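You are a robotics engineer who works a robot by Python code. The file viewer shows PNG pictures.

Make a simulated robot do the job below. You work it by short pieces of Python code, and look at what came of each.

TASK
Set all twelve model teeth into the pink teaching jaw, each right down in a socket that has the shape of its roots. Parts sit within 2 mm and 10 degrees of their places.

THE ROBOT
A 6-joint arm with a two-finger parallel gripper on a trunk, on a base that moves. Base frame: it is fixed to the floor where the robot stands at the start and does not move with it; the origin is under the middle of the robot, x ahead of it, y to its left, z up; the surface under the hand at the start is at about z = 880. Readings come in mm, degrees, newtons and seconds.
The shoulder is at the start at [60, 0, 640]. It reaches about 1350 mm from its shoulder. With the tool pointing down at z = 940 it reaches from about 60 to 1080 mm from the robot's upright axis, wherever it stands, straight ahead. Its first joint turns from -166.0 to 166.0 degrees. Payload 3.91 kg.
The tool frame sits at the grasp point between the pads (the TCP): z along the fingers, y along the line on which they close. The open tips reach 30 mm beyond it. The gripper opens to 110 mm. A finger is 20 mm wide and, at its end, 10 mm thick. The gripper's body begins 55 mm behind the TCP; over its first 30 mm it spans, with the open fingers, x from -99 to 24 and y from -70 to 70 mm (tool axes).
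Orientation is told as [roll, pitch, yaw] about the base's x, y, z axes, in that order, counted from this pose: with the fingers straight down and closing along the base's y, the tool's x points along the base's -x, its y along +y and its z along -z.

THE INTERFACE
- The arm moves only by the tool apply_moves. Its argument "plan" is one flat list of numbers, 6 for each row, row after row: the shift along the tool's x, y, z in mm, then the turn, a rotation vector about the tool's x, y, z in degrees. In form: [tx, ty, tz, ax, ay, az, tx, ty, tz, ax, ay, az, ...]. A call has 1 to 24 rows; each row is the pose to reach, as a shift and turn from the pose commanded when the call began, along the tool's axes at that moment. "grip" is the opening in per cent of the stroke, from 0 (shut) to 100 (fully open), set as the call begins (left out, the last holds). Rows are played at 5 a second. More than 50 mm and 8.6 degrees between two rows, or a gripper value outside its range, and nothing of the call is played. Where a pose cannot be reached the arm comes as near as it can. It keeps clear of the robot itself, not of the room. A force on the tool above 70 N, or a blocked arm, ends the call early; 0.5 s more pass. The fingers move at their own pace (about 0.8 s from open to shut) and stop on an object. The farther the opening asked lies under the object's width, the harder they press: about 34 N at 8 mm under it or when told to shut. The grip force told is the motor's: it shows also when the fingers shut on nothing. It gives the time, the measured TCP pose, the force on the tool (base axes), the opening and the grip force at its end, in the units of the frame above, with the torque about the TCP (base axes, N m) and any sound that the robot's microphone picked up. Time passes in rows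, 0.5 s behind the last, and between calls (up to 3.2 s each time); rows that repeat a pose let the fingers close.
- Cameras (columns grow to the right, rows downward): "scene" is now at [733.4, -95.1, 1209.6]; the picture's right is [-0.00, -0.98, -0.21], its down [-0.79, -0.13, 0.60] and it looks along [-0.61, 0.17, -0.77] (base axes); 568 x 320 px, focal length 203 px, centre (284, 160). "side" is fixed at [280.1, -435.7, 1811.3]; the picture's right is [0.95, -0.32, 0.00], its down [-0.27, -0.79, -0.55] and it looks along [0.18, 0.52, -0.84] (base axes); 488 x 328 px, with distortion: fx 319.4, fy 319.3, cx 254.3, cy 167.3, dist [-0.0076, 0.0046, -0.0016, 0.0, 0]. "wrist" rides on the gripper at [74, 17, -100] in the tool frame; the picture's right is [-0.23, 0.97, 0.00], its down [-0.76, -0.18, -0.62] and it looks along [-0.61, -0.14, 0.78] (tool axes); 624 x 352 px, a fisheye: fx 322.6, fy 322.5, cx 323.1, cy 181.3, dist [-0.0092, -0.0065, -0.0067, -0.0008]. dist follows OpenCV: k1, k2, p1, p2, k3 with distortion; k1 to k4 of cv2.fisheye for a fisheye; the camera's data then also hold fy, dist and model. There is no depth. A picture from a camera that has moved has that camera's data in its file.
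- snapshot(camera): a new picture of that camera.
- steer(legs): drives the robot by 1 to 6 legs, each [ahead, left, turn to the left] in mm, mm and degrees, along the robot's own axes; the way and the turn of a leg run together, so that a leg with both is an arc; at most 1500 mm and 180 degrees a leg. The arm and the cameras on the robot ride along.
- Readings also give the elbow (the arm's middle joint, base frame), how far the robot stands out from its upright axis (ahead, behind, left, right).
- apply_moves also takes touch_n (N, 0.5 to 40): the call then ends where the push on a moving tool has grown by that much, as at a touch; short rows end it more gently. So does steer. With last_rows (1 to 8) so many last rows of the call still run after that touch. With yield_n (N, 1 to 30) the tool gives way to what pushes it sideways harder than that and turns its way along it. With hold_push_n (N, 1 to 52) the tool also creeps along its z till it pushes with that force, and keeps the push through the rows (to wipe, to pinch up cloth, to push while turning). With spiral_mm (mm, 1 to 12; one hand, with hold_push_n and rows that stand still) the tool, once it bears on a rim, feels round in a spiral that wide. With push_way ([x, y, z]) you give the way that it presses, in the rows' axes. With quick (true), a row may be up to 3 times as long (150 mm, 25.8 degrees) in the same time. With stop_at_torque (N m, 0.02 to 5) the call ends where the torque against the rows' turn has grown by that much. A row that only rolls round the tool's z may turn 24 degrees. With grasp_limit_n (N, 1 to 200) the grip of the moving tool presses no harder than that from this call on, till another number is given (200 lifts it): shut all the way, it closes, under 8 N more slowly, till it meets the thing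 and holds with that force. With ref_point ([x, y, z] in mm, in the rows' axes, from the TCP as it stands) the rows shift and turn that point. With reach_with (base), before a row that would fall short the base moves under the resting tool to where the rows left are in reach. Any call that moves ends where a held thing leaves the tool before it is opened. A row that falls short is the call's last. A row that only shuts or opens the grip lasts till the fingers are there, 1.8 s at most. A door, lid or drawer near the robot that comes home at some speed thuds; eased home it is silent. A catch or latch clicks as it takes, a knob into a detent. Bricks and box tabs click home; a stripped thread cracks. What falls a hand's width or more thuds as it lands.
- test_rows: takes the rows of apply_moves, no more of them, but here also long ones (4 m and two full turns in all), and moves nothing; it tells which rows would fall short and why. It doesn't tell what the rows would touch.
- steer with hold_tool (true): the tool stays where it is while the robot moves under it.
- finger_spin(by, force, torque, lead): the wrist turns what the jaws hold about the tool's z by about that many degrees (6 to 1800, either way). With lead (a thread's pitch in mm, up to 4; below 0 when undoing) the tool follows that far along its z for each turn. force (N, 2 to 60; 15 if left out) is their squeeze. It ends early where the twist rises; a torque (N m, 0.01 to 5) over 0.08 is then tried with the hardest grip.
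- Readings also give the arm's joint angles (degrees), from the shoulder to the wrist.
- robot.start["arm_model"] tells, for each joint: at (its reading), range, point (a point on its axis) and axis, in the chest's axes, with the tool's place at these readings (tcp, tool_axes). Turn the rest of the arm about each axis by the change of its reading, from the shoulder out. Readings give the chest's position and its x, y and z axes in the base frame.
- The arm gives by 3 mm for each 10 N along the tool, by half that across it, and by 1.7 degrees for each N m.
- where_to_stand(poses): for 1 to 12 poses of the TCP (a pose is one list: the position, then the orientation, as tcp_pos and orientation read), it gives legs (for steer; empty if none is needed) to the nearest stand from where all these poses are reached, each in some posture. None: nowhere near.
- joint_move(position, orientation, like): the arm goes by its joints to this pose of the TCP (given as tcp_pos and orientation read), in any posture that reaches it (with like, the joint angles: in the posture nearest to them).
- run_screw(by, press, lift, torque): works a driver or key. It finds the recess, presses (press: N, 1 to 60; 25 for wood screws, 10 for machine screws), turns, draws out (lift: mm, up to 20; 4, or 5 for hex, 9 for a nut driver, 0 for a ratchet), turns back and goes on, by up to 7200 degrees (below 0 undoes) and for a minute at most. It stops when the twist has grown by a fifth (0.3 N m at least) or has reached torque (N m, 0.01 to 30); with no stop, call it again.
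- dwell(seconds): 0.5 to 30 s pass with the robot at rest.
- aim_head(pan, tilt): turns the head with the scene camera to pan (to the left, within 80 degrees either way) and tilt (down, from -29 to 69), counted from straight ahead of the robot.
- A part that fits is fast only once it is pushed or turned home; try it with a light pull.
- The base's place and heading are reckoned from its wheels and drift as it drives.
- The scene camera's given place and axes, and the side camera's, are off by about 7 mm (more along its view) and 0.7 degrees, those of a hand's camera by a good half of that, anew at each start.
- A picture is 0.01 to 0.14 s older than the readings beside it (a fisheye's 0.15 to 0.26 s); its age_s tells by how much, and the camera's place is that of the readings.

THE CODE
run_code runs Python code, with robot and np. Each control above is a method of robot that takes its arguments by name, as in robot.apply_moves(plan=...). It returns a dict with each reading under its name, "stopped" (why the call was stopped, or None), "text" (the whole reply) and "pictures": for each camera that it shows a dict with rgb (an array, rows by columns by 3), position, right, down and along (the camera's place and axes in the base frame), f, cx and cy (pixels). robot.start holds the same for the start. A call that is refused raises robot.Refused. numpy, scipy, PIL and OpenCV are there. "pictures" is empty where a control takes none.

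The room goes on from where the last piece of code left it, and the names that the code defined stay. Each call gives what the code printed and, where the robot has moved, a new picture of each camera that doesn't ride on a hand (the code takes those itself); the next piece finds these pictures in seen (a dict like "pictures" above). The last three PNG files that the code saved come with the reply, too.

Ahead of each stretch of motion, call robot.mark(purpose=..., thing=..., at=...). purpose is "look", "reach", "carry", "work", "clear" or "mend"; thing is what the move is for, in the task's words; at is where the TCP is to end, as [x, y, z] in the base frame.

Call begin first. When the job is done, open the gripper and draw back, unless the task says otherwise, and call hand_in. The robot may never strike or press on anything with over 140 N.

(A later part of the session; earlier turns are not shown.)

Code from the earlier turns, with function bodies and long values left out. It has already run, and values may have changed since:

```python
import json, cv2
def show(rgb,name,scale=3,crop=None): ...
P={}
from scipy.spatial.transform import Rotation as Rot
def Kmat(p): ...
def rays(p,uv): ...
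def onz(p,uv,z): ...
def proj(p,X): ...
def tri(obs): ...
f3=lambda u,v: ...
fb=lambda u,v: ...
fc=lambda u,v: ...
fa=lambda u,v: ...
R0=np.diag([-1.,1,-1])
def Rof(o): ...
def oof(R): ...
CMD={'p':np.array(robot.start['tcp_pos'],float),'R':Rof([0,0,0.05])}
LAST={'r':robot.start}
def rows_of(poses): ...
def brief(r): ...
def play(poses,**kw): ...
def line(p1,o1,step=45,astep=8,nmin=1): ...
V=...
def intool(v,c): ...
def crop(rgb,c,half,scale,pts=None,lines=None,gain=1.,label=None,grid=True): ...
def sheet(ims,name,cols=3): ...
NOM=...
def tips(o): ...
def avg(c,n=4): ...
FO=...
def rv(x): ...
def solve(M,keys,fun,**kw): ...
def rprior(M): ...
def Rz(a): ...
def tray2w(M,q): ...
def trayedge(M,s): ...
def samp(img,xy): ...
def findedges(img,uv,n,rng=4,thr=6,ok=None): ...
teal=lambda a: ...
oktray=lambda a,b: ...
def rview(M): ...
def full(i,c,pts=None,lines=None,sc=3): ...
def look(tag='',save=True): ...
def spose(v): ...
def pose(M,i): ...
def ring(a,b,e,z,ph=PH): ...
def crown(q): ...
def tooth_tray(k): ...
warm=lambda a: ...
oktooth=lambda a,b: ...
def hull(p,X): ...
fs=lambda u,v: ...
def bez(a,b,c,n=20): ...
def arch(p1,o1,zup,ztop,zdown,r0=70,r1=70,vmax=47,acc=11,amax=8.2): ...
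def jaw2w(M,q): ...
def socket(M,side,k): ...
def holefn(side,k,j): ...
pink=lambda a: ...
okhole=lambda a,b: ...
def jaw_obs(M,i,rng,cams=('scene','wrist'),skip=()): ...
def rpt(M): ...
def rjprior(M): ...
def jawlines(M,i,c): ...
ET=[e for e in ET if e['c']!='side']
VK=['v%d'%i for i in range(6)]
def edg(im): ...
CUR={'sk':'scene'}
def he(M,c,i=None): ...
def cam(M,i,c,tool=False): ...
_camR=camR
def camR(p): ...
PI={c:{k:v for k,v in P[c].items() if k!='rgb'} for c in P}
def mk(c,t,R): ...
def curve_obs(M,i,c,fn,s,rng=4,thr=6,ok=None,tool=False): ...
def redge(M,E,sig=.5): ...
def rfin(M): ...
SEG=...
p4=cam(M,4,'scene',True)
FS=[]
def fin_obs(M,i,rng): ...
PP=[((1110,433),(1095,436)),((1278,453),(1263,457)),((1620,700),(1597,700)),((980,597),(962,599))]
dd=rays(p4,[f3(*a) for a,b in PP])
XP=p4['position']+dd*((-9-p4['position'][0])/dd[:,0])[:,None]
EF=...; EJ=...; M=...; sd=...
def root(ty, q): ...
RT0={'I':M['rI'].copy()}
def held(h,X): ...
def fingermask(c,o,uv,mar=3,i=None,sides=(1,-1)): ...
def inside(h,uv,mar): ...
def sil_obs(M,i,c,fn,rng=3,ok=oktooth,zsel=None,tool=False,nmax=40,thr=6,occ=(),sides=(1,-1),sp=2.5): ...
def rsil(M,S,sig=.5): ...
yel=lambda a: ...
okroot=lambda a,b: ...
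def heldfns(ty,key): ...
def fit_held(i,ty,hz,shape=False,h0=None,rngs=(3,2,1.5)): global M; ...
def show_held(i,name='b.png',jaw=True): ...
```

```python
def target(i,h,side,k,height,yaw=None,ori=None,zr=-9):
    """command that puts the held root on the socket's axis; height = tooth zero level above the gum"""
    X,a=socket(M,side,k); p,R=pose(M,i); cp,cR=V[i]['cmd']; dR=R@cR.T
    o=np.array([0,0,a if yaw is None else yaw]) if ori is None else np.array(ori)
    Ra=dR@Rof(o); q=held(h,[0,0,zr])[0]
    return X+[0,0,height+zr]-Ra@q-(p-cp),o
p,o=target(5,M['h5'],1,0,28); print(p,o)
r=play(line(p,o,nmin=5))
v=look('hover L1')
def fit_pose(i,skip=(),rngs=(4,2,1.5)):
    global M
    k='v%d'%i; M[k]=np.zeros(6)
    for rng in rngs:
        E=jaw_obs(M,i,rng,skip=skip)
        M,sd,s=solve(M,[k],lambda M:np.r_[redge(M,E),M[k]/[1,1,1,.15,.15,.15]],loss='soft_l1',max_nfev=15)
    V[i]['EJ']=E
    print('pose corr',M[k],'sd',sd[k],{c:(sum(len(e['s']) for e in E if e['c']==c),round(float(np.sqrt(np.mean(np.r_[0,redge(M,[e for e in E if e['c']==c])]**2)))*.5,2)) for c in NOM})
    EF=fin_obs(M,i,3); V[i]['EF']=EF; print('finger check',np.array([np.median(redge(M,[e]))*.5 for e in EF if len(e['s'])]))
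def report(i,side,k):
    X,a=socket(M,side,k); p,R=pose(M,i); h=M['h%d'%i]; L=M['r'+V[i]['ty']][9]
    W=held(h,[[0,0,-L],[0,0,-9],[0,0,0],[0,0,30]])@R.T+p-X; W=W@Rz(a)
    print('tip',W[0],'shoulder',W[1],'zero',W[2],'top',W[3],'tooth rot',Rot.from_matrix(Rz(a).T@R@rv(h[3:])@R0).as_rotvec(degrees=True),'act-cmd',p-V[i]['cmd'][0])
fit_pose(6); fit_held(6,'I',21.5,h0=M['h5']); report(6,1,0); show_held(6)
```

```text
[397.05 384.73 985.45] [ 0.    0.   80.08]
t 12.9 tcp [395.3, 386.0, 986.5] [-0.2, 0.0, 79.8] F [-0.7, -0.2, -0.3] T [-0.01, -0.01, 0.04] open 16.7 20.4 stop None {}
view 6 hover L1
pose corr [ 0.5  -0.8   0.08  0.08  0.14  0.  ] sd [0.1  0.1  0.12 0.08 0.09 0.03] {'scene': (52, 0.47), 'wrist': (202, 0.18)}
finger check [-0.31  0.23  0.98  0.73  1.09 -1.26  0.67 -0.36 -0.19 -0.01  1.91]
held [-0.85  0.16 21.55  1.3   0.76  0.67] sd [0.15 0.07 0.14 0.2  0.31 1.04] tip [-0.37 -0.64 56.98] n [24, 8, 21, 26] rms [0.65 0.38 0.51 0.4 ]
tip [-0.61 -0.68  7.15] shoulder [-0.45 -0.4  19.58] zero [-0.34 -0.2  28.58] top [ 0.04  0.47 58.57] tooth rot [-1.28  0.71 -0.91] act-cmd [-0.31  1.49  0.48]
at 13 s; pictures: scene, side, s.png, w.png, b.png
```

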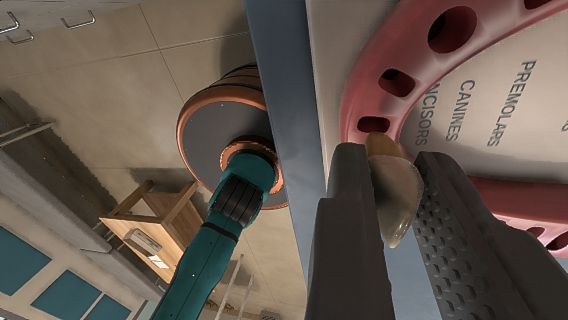

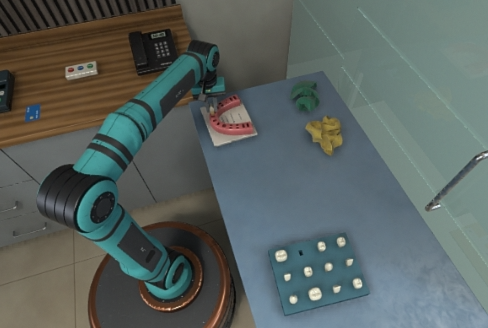

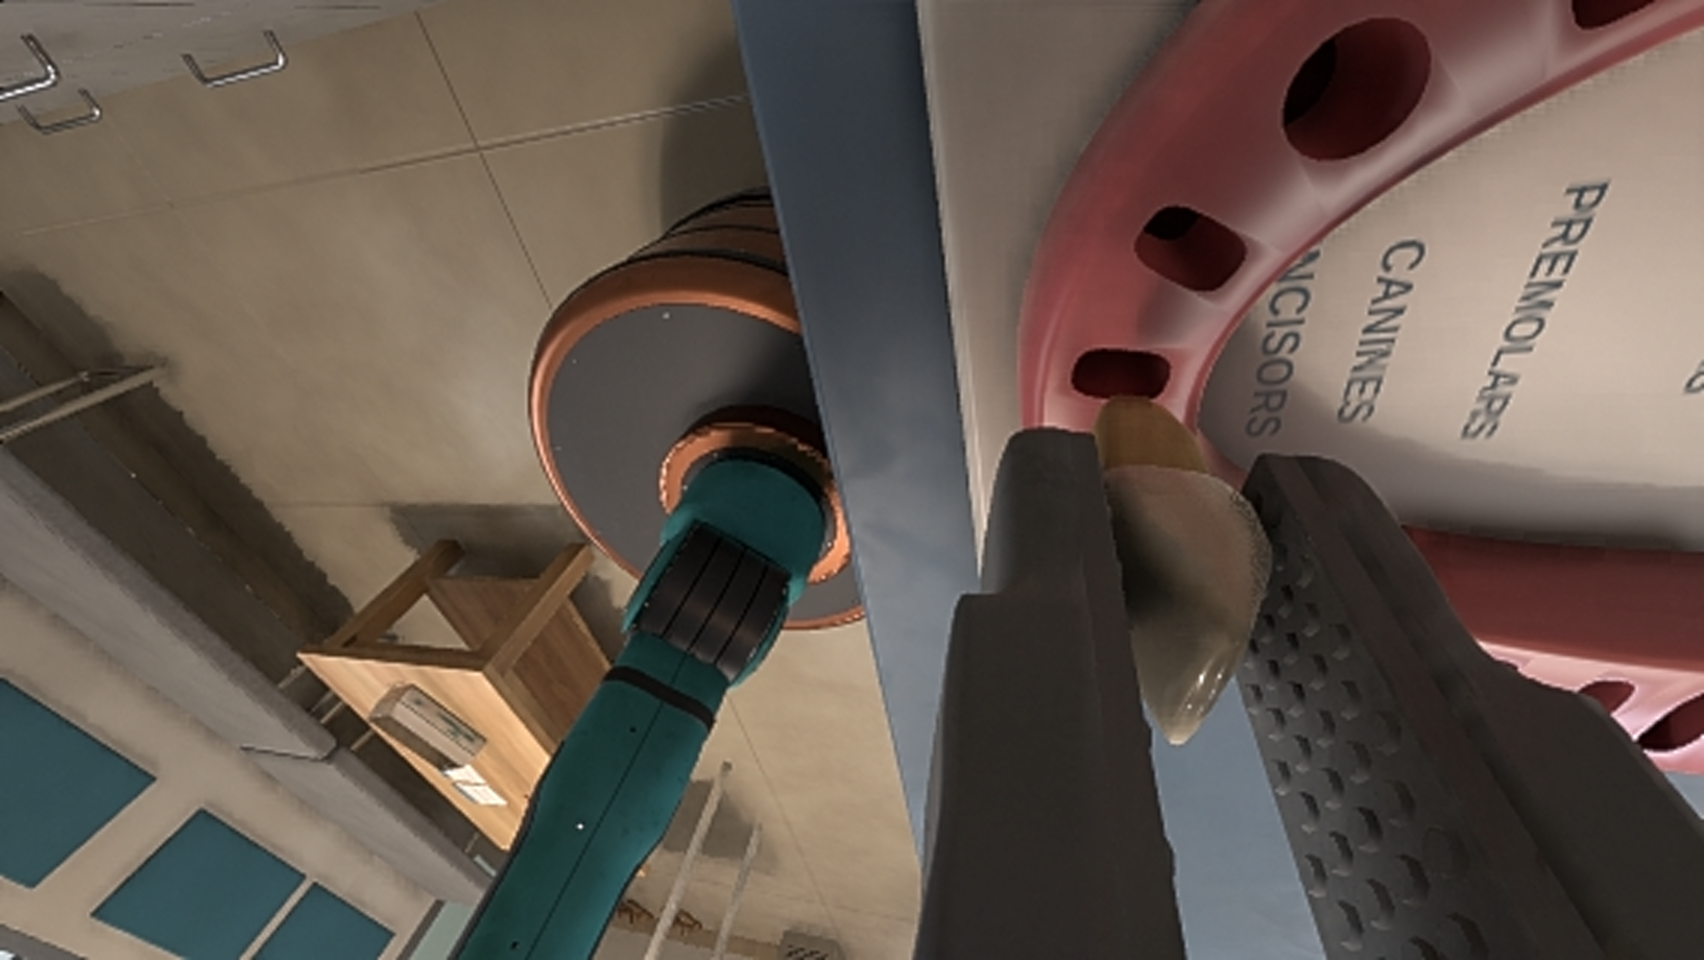

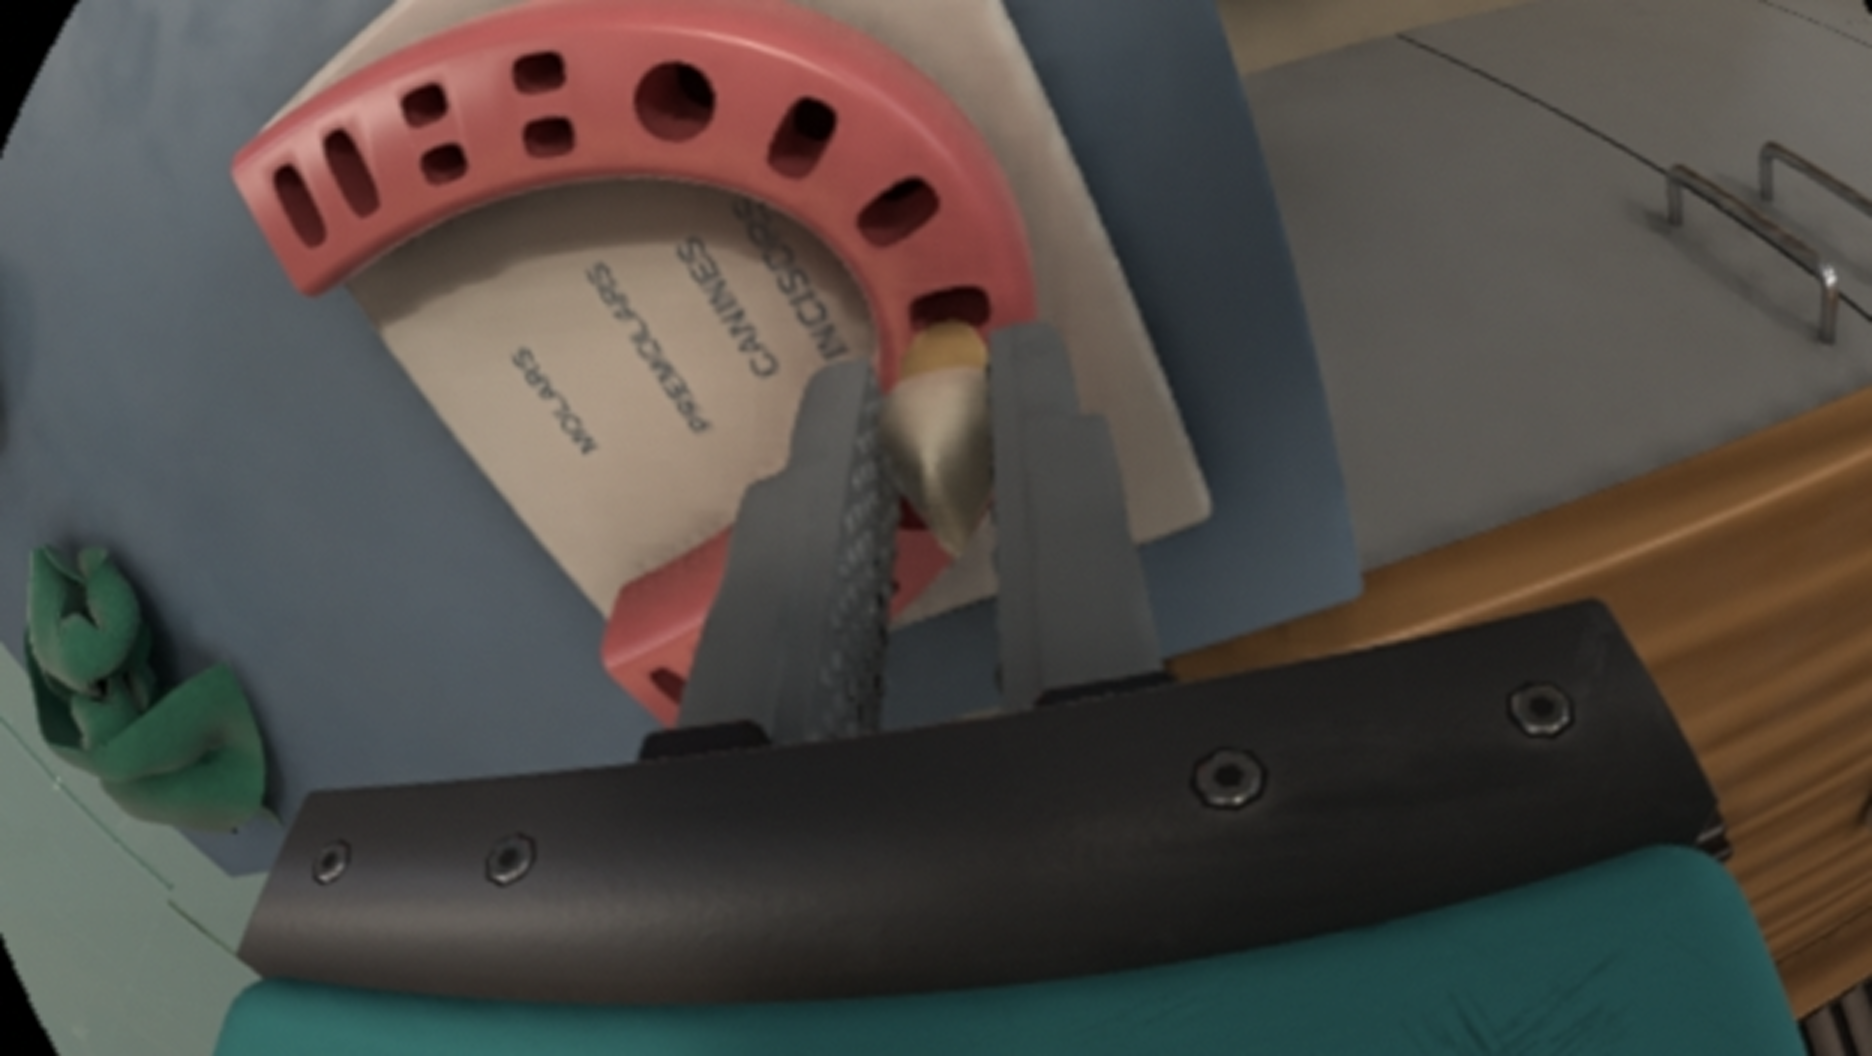

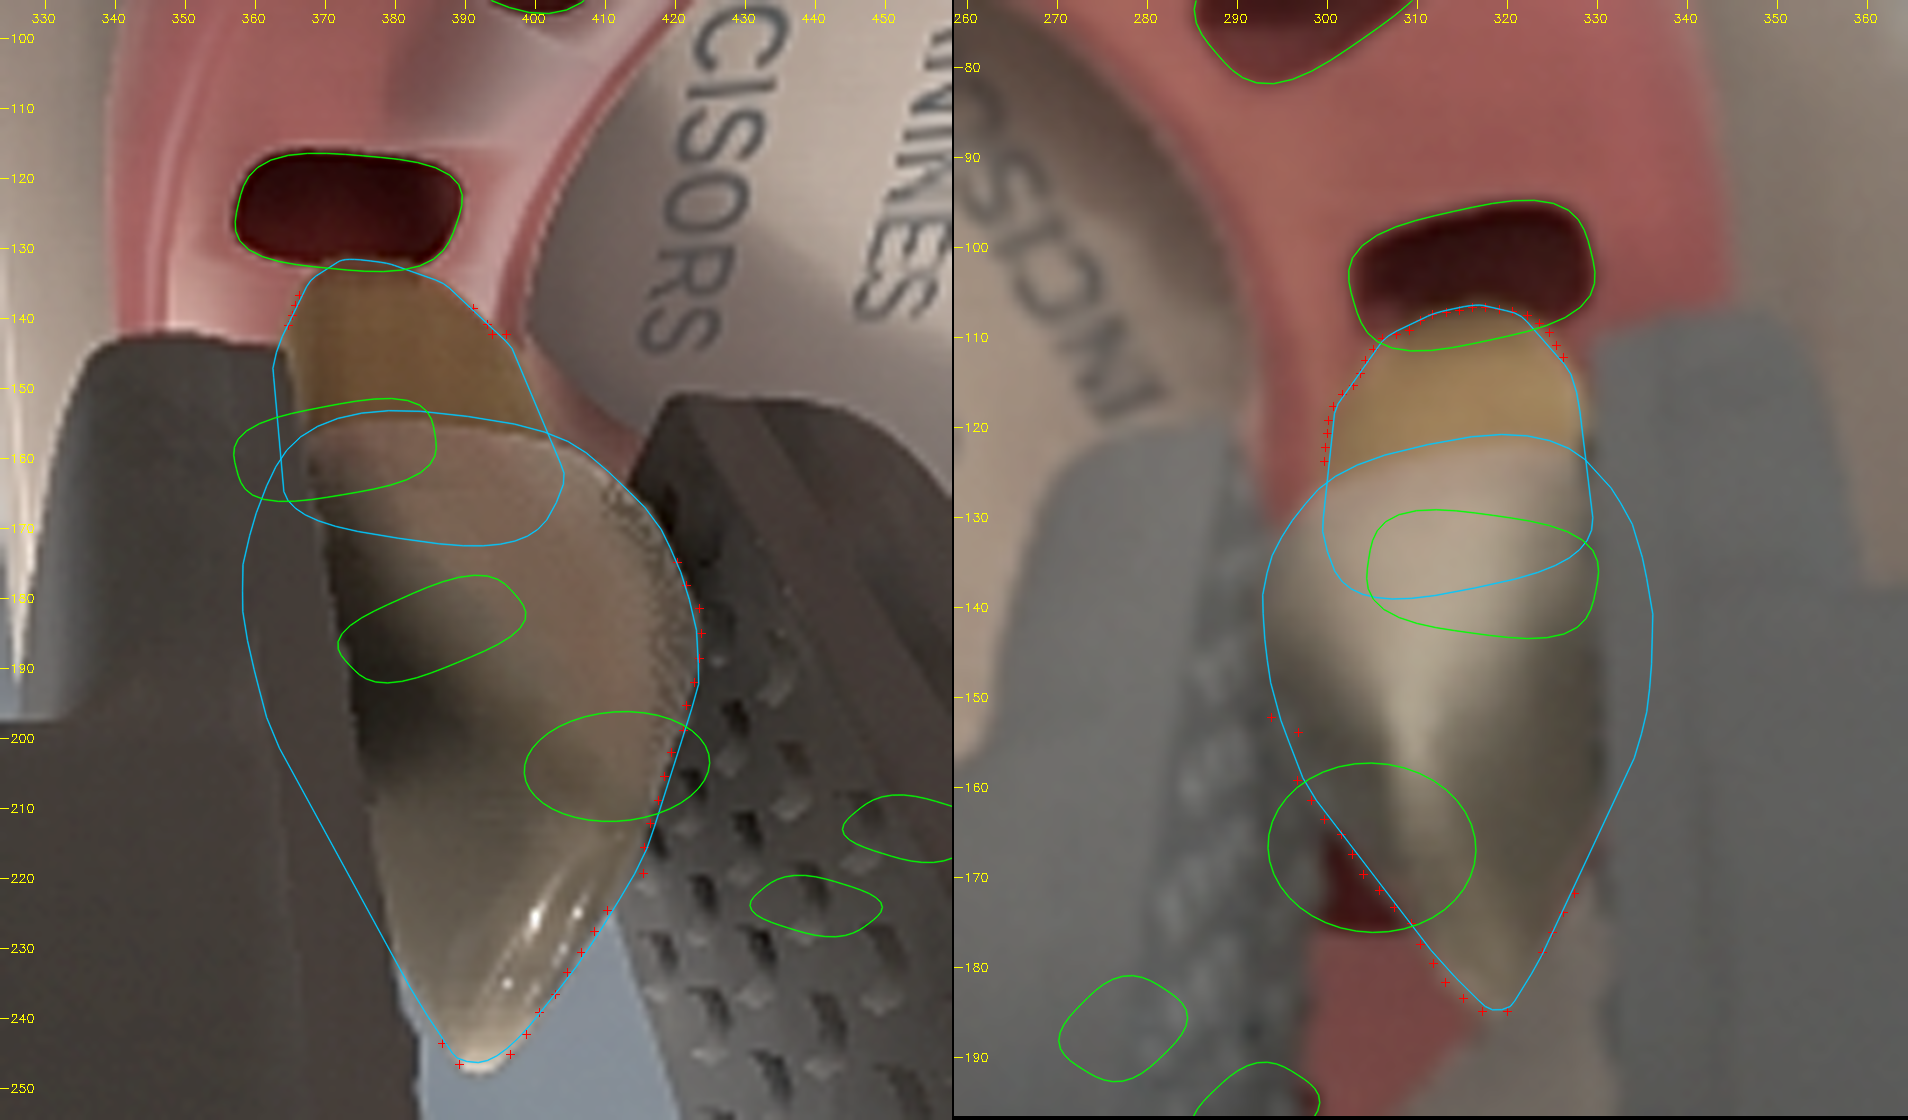

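```python
def play(poses,**kw):
    r0=LAST['r']; r=robot.apply_moves(plan=rows_of(poses),**kw); LAST['r']=r
    if r['stopped'] is None and not any(k in kw for k in('hold_push_n','yield_n')):
        CMD['p']=np.array(poses[-1][0],float); CMD['R']=poses[-1][1]
    else:
        p=np.array(poses[-1][0],float); p[2]=r['tcp_pos'][2]-.5
        if np.linalg.norm(p-r['tcp_pos'])>6: p=np.array(r['tcp_pos'],float); CMD['R']=Rof(r['orientation']); print('CMD from reading')
        else: CMD['R']=poses[-1][1]
        CMD['p']=p
    brief(r); return r
h=(M['h5']+M['h6'])/2
p,o=target(6,h,1,0,-4.5); print(p,o,CMD['p'])
zs=[980,975,970,966,962,959.5,957.5,956,954.5,p[2]]
r=play([(np.array([p[0],p[1],z]),Rof(o)) for z in zs],touch_n=5)
print(r['text'])
v=look('in L1')
fit_pose(7,skip=[(1,0)]); M['h7']=h; V[7]['ty']='I'; V[7]['S']=[]; report(7,1,0); show_held(7)
```

```text
[396.71 385.26 952.32] [ 0.    0.   80.08] [397.05 384.73 985.45]
t 15.3 tcp [395.0, 386.5, 953.5] [-0.1, 0.1, 80.1] F [0.3, 0.2, 0.2] T [-0.02, 0.01, 0.04] open 16.7 19.7 stop None {}
clock: 15.3
tcp_pos: [395.0, 386.5, 953.5]
orientation: [-0.1, 0.1, 80.1]
contact_force: [0.3, 0.2, 0.2]
torque: [-0.02, 0.01, 0.04]
opening: 16.7
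grip_force: 19.7
joint angles: [-49.2, -7.8, 0.0, 110.3, -0.2, 77.5, -31.0]
elbow: [37.1, -25.3, 1234.9]
joints allow a turn about the tool's z of: [200.0, -140.0]
robot x, y, heading: [-4.1, -3.0, -0.0]
stands out: [460.0, 305.0, 496.0, 305.0]
chest position: [61.6, -0.9, 639.5]
chest axes: [[1.0, 0.0, -0.0019], [0.0, 1.0, -0.0011], [0.0019, 0.0011, 1.0]]
head pan, tilt: [12.2, 37.7]
view 7 in L1
pose corr [ 0.35 -0.87  0.87  0.01  0.01 -0.04] sd [0.06 0.06 0.11 0.08 0.09 0.03] {'scene': (17, 0.5), 'wrist': (189, 0.21)}
finger check [-0.31  0.31  0.95  0.89  1.13 -1.25  0.81 -0.43 -0.69  1.8   0.14]
tip [ -0.53  -0.18 -24.16] shoulder [ -0.4    0.09 -11.73] zero [-0.3   0.28 -2.73] top [ 0.03  0.93 27.26] tooth rot [-1.24  0.64  0.3 ] act-cmd [-0.5   1.23  2.26]
at 15 s; pictures: scene, side, s.png, w.png, b.png
```

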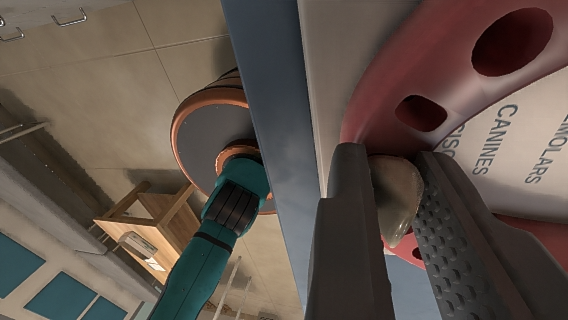

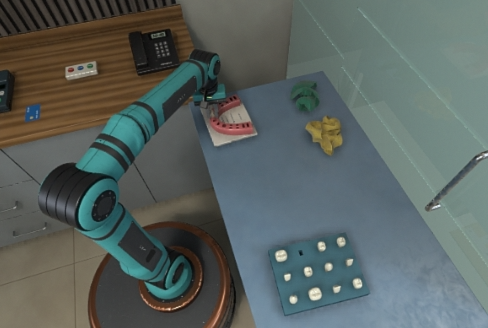

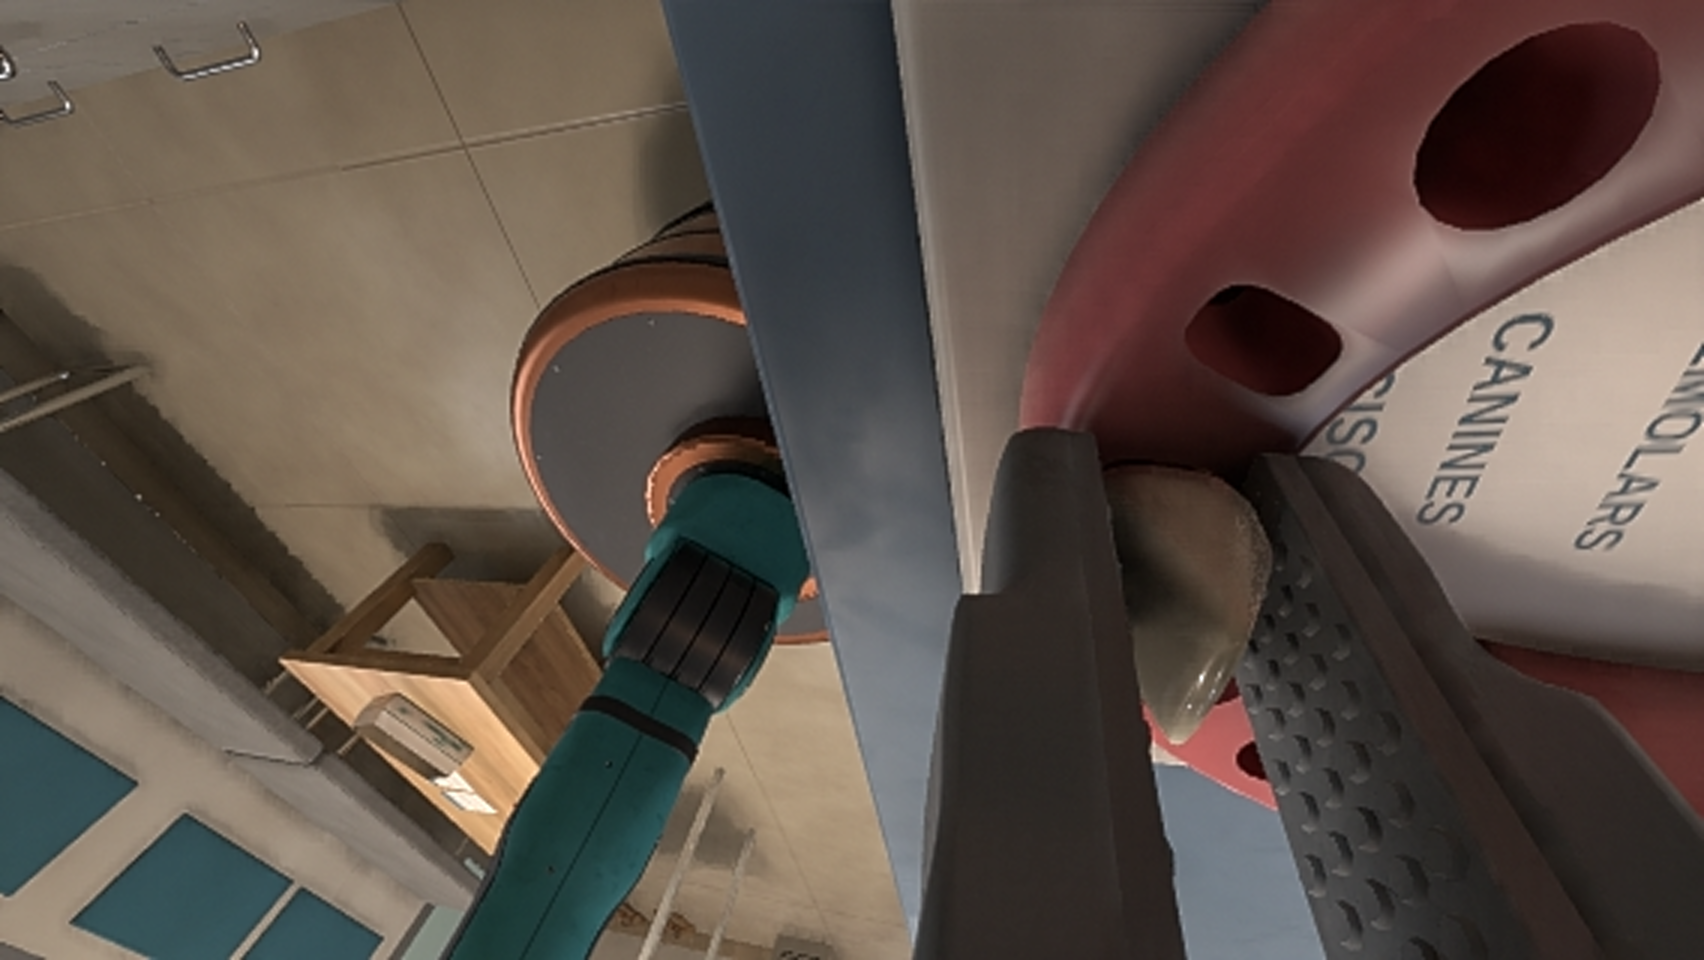

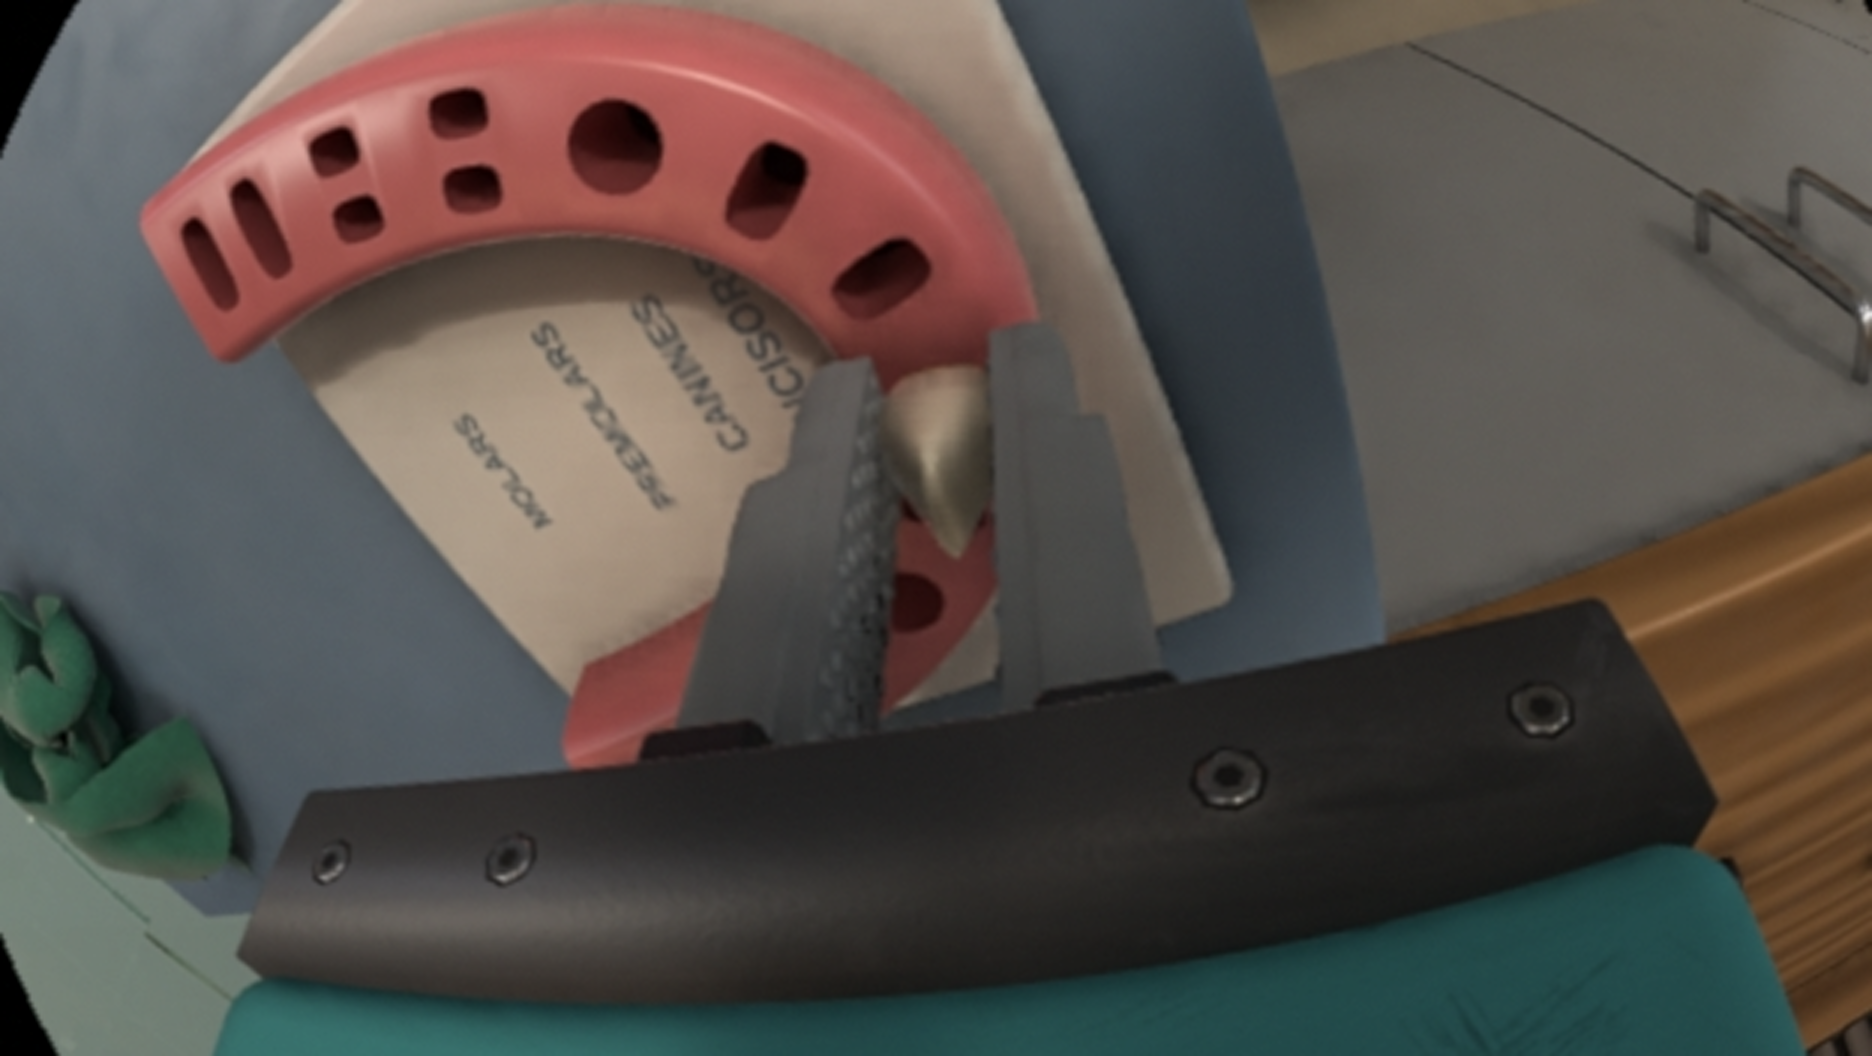

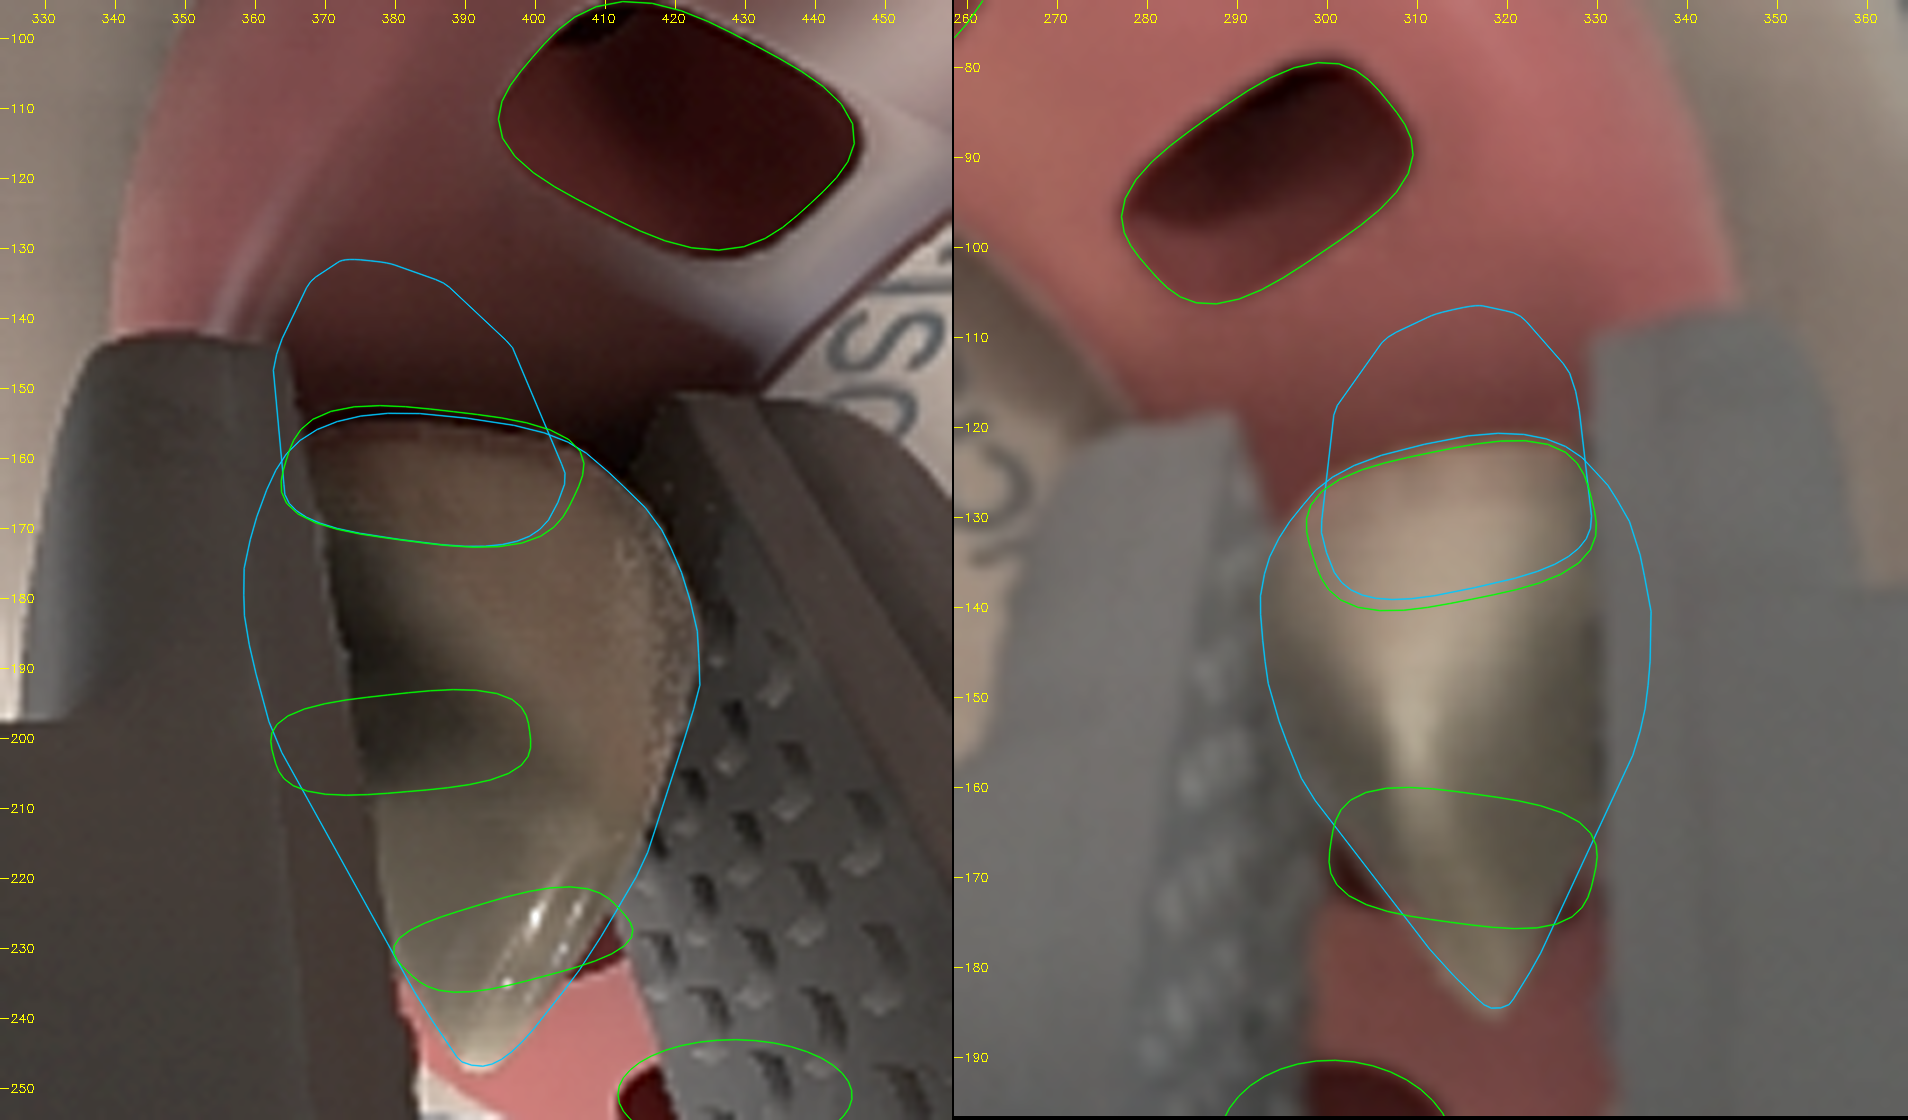

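```python
p=CMD['p'].copy(); R=CMD['R']
robot.mark(purpose='work',thing='model tooth (incisor)',at=[p[0],p[1],951])
r=play([(p-[0,0,d],R) for d in(1,2,3,4)],touch_n=5)
print(r['text'])
v=look('seat L1',save=False)
fit_pose(8,skip=[(1,0)]); M['h8']=h; V[8]['ty']='I'; V[8]['S']=[]; report(8,1,0); show_held(8)
```

```text
t 16.8 tcp [394.6, 385.8, 951.6] [-0.1, 0.1, 80.1] F [0.7, -0.8, 1.6] T [0.0, -0.03, -0.07] open 16.7 20.2 stop stopped in row 4: the force on the tool changed by as much as was asked; the commanded pose now lies on the row's line, as far along as the tool got {}
clock: 16.8
tcp_pos: [394.6, 385.8, 951.6]
orientation: [-0.1, 0.1, 80.1]
contact_force: [0.7, -0.8, 1.6]
torque: [0.0, -0.03, -0.07]
opening: 16.7
grip_force: 20.2
joint angles: [-49.2, -7.8, 0.0, 110.4, -0.2, 77.3, -31.0]
elbow: [37.9, -26.9, 1236.2]
joints allow a turn about the tool's z of: [200.0, -140.0]
robot x, y, heading: [-4.1, -3.0, -0.0]
stands out: [460.0, 305.0, 496.0, 305.0]
chest position: [61.6, -1.0, 639.5]
chest axes: [[1.0, -0.0001, -0.0019], [0.0001, 1.0, -0.001], [0.0019, 0.001, 1.0]]
head pan, tilt: [12.2, 37.7]
stopped in row 4: the force on the tool changed by as much as was asked; the commanded pose now lies on the row's line, as far along as the tool got
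view 8 seat L1
pose corr [ 0.25 -0.98  0.08  0.24  0.08  0.05] sd [0.07 0.08 0.13 0.09 0.09 0.04] {'scene': (18, 0.78), 'wrist': (189, 0.3)}
finger check [-0.53  0.31  0.93  0.89  1.13 -1.26  0.79 -0.43 -0.74  0.74  0.94]
tip [ -0.44   0.01 -26.46] shoulder [ -0.35   0.26 -14.02] zero [-0.29  0.43 -5.03] top [-0.07  1.02 24.97] tooth rot [-1.13  0.42  0.38] act-cmd [-0.61  1.12  1.18]
at 17 s; pictures: scene, side, b.png
```

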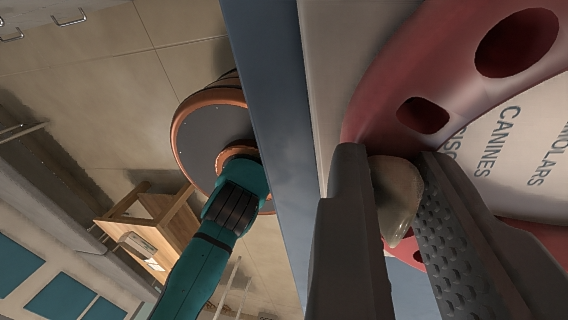

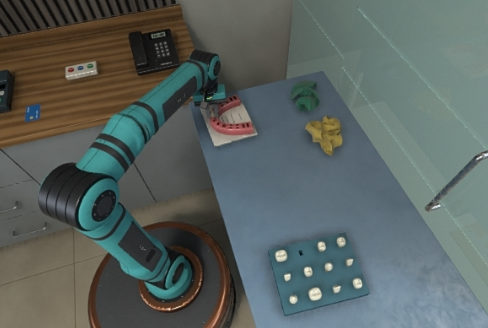

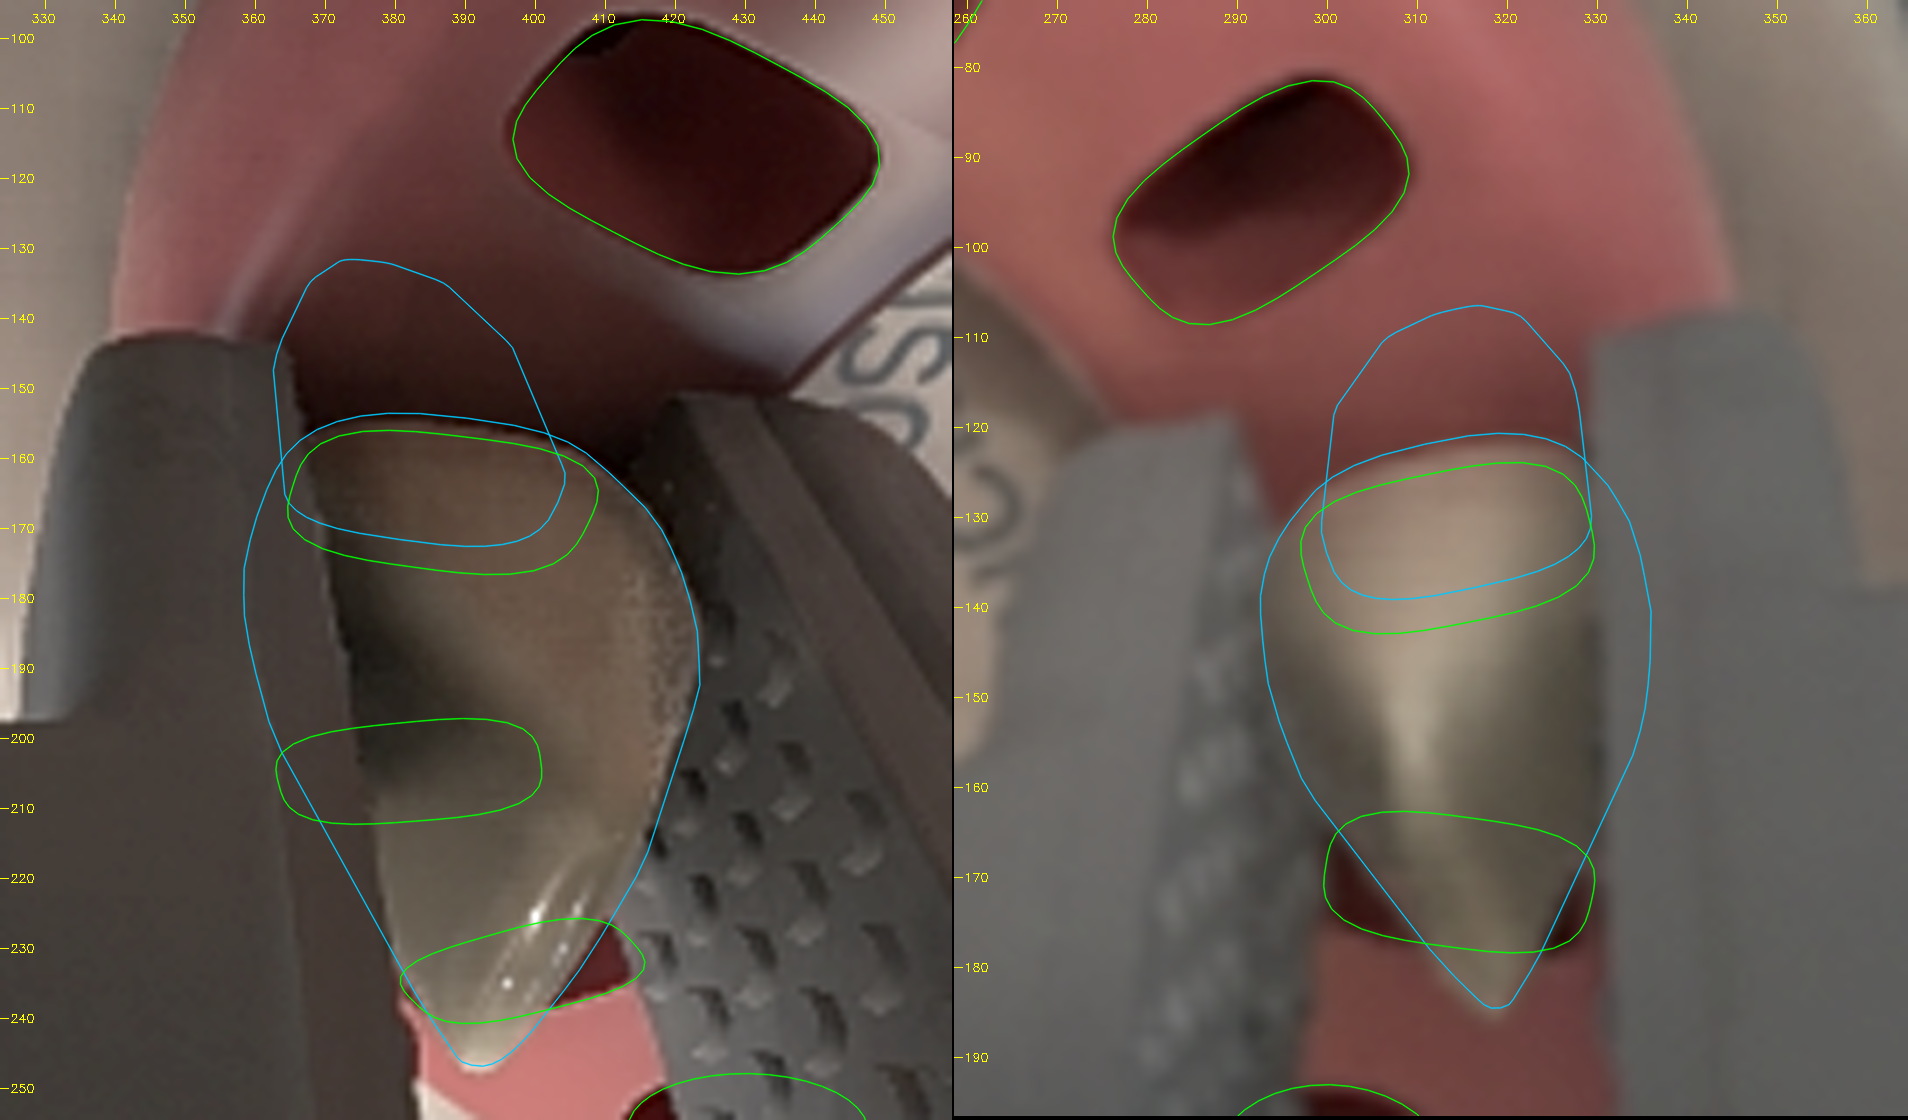

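```python
robot.mark(purpose='clear',thing='model tooth (incisor)',at=[CMD['p'][0],CMD['p'][1],1000])
r=play([(CMD['p'],CMD['R'])],grip=23)
v=look('released L1',save=False)
fit_pose(9,skip=[(1,0)]); M['h9']=h; V[9]['ty']='I'; V[9]['S']=[]; report(9,1,0); show_held(9)
```

```text
t 17.4 tcp [395.1, 385.8, 951.6] [0.0, 0.2, 80.1] F [1.5, -0.3, 1.2] T [-0.01, -0.03, -0.01] open 25.5 0.1 stop None {'mean force': [-0.05, -0.11, 0.85]}
view 9 released L1
pose corr [ 0.41 -0.75 -0.11 -0.04  0.12 -0.04] sd [0.06 0.07 0.08 0.07 0.08 0.04] {'scene': (31, 0.68), 'wrist': (216, 0.24)}
finger check [-0.35 -0.1   1.37 -0.34  1.81 -1.47  0.45 -0.68 -0.87  1.22  1.5 ]
tip [ -0.4   -0.51 -26.73] shoulder [ -0.23  -0.27 -14.29] zero [-0.11 -0.1  -5.29] top [ 0.29  0.47 24.7 ] tooth rot [-1.08  0.77  0.3 ] act-cmd [0.02 1.41 0.91]
at 17 s; pictures: scene, side, b.png
```

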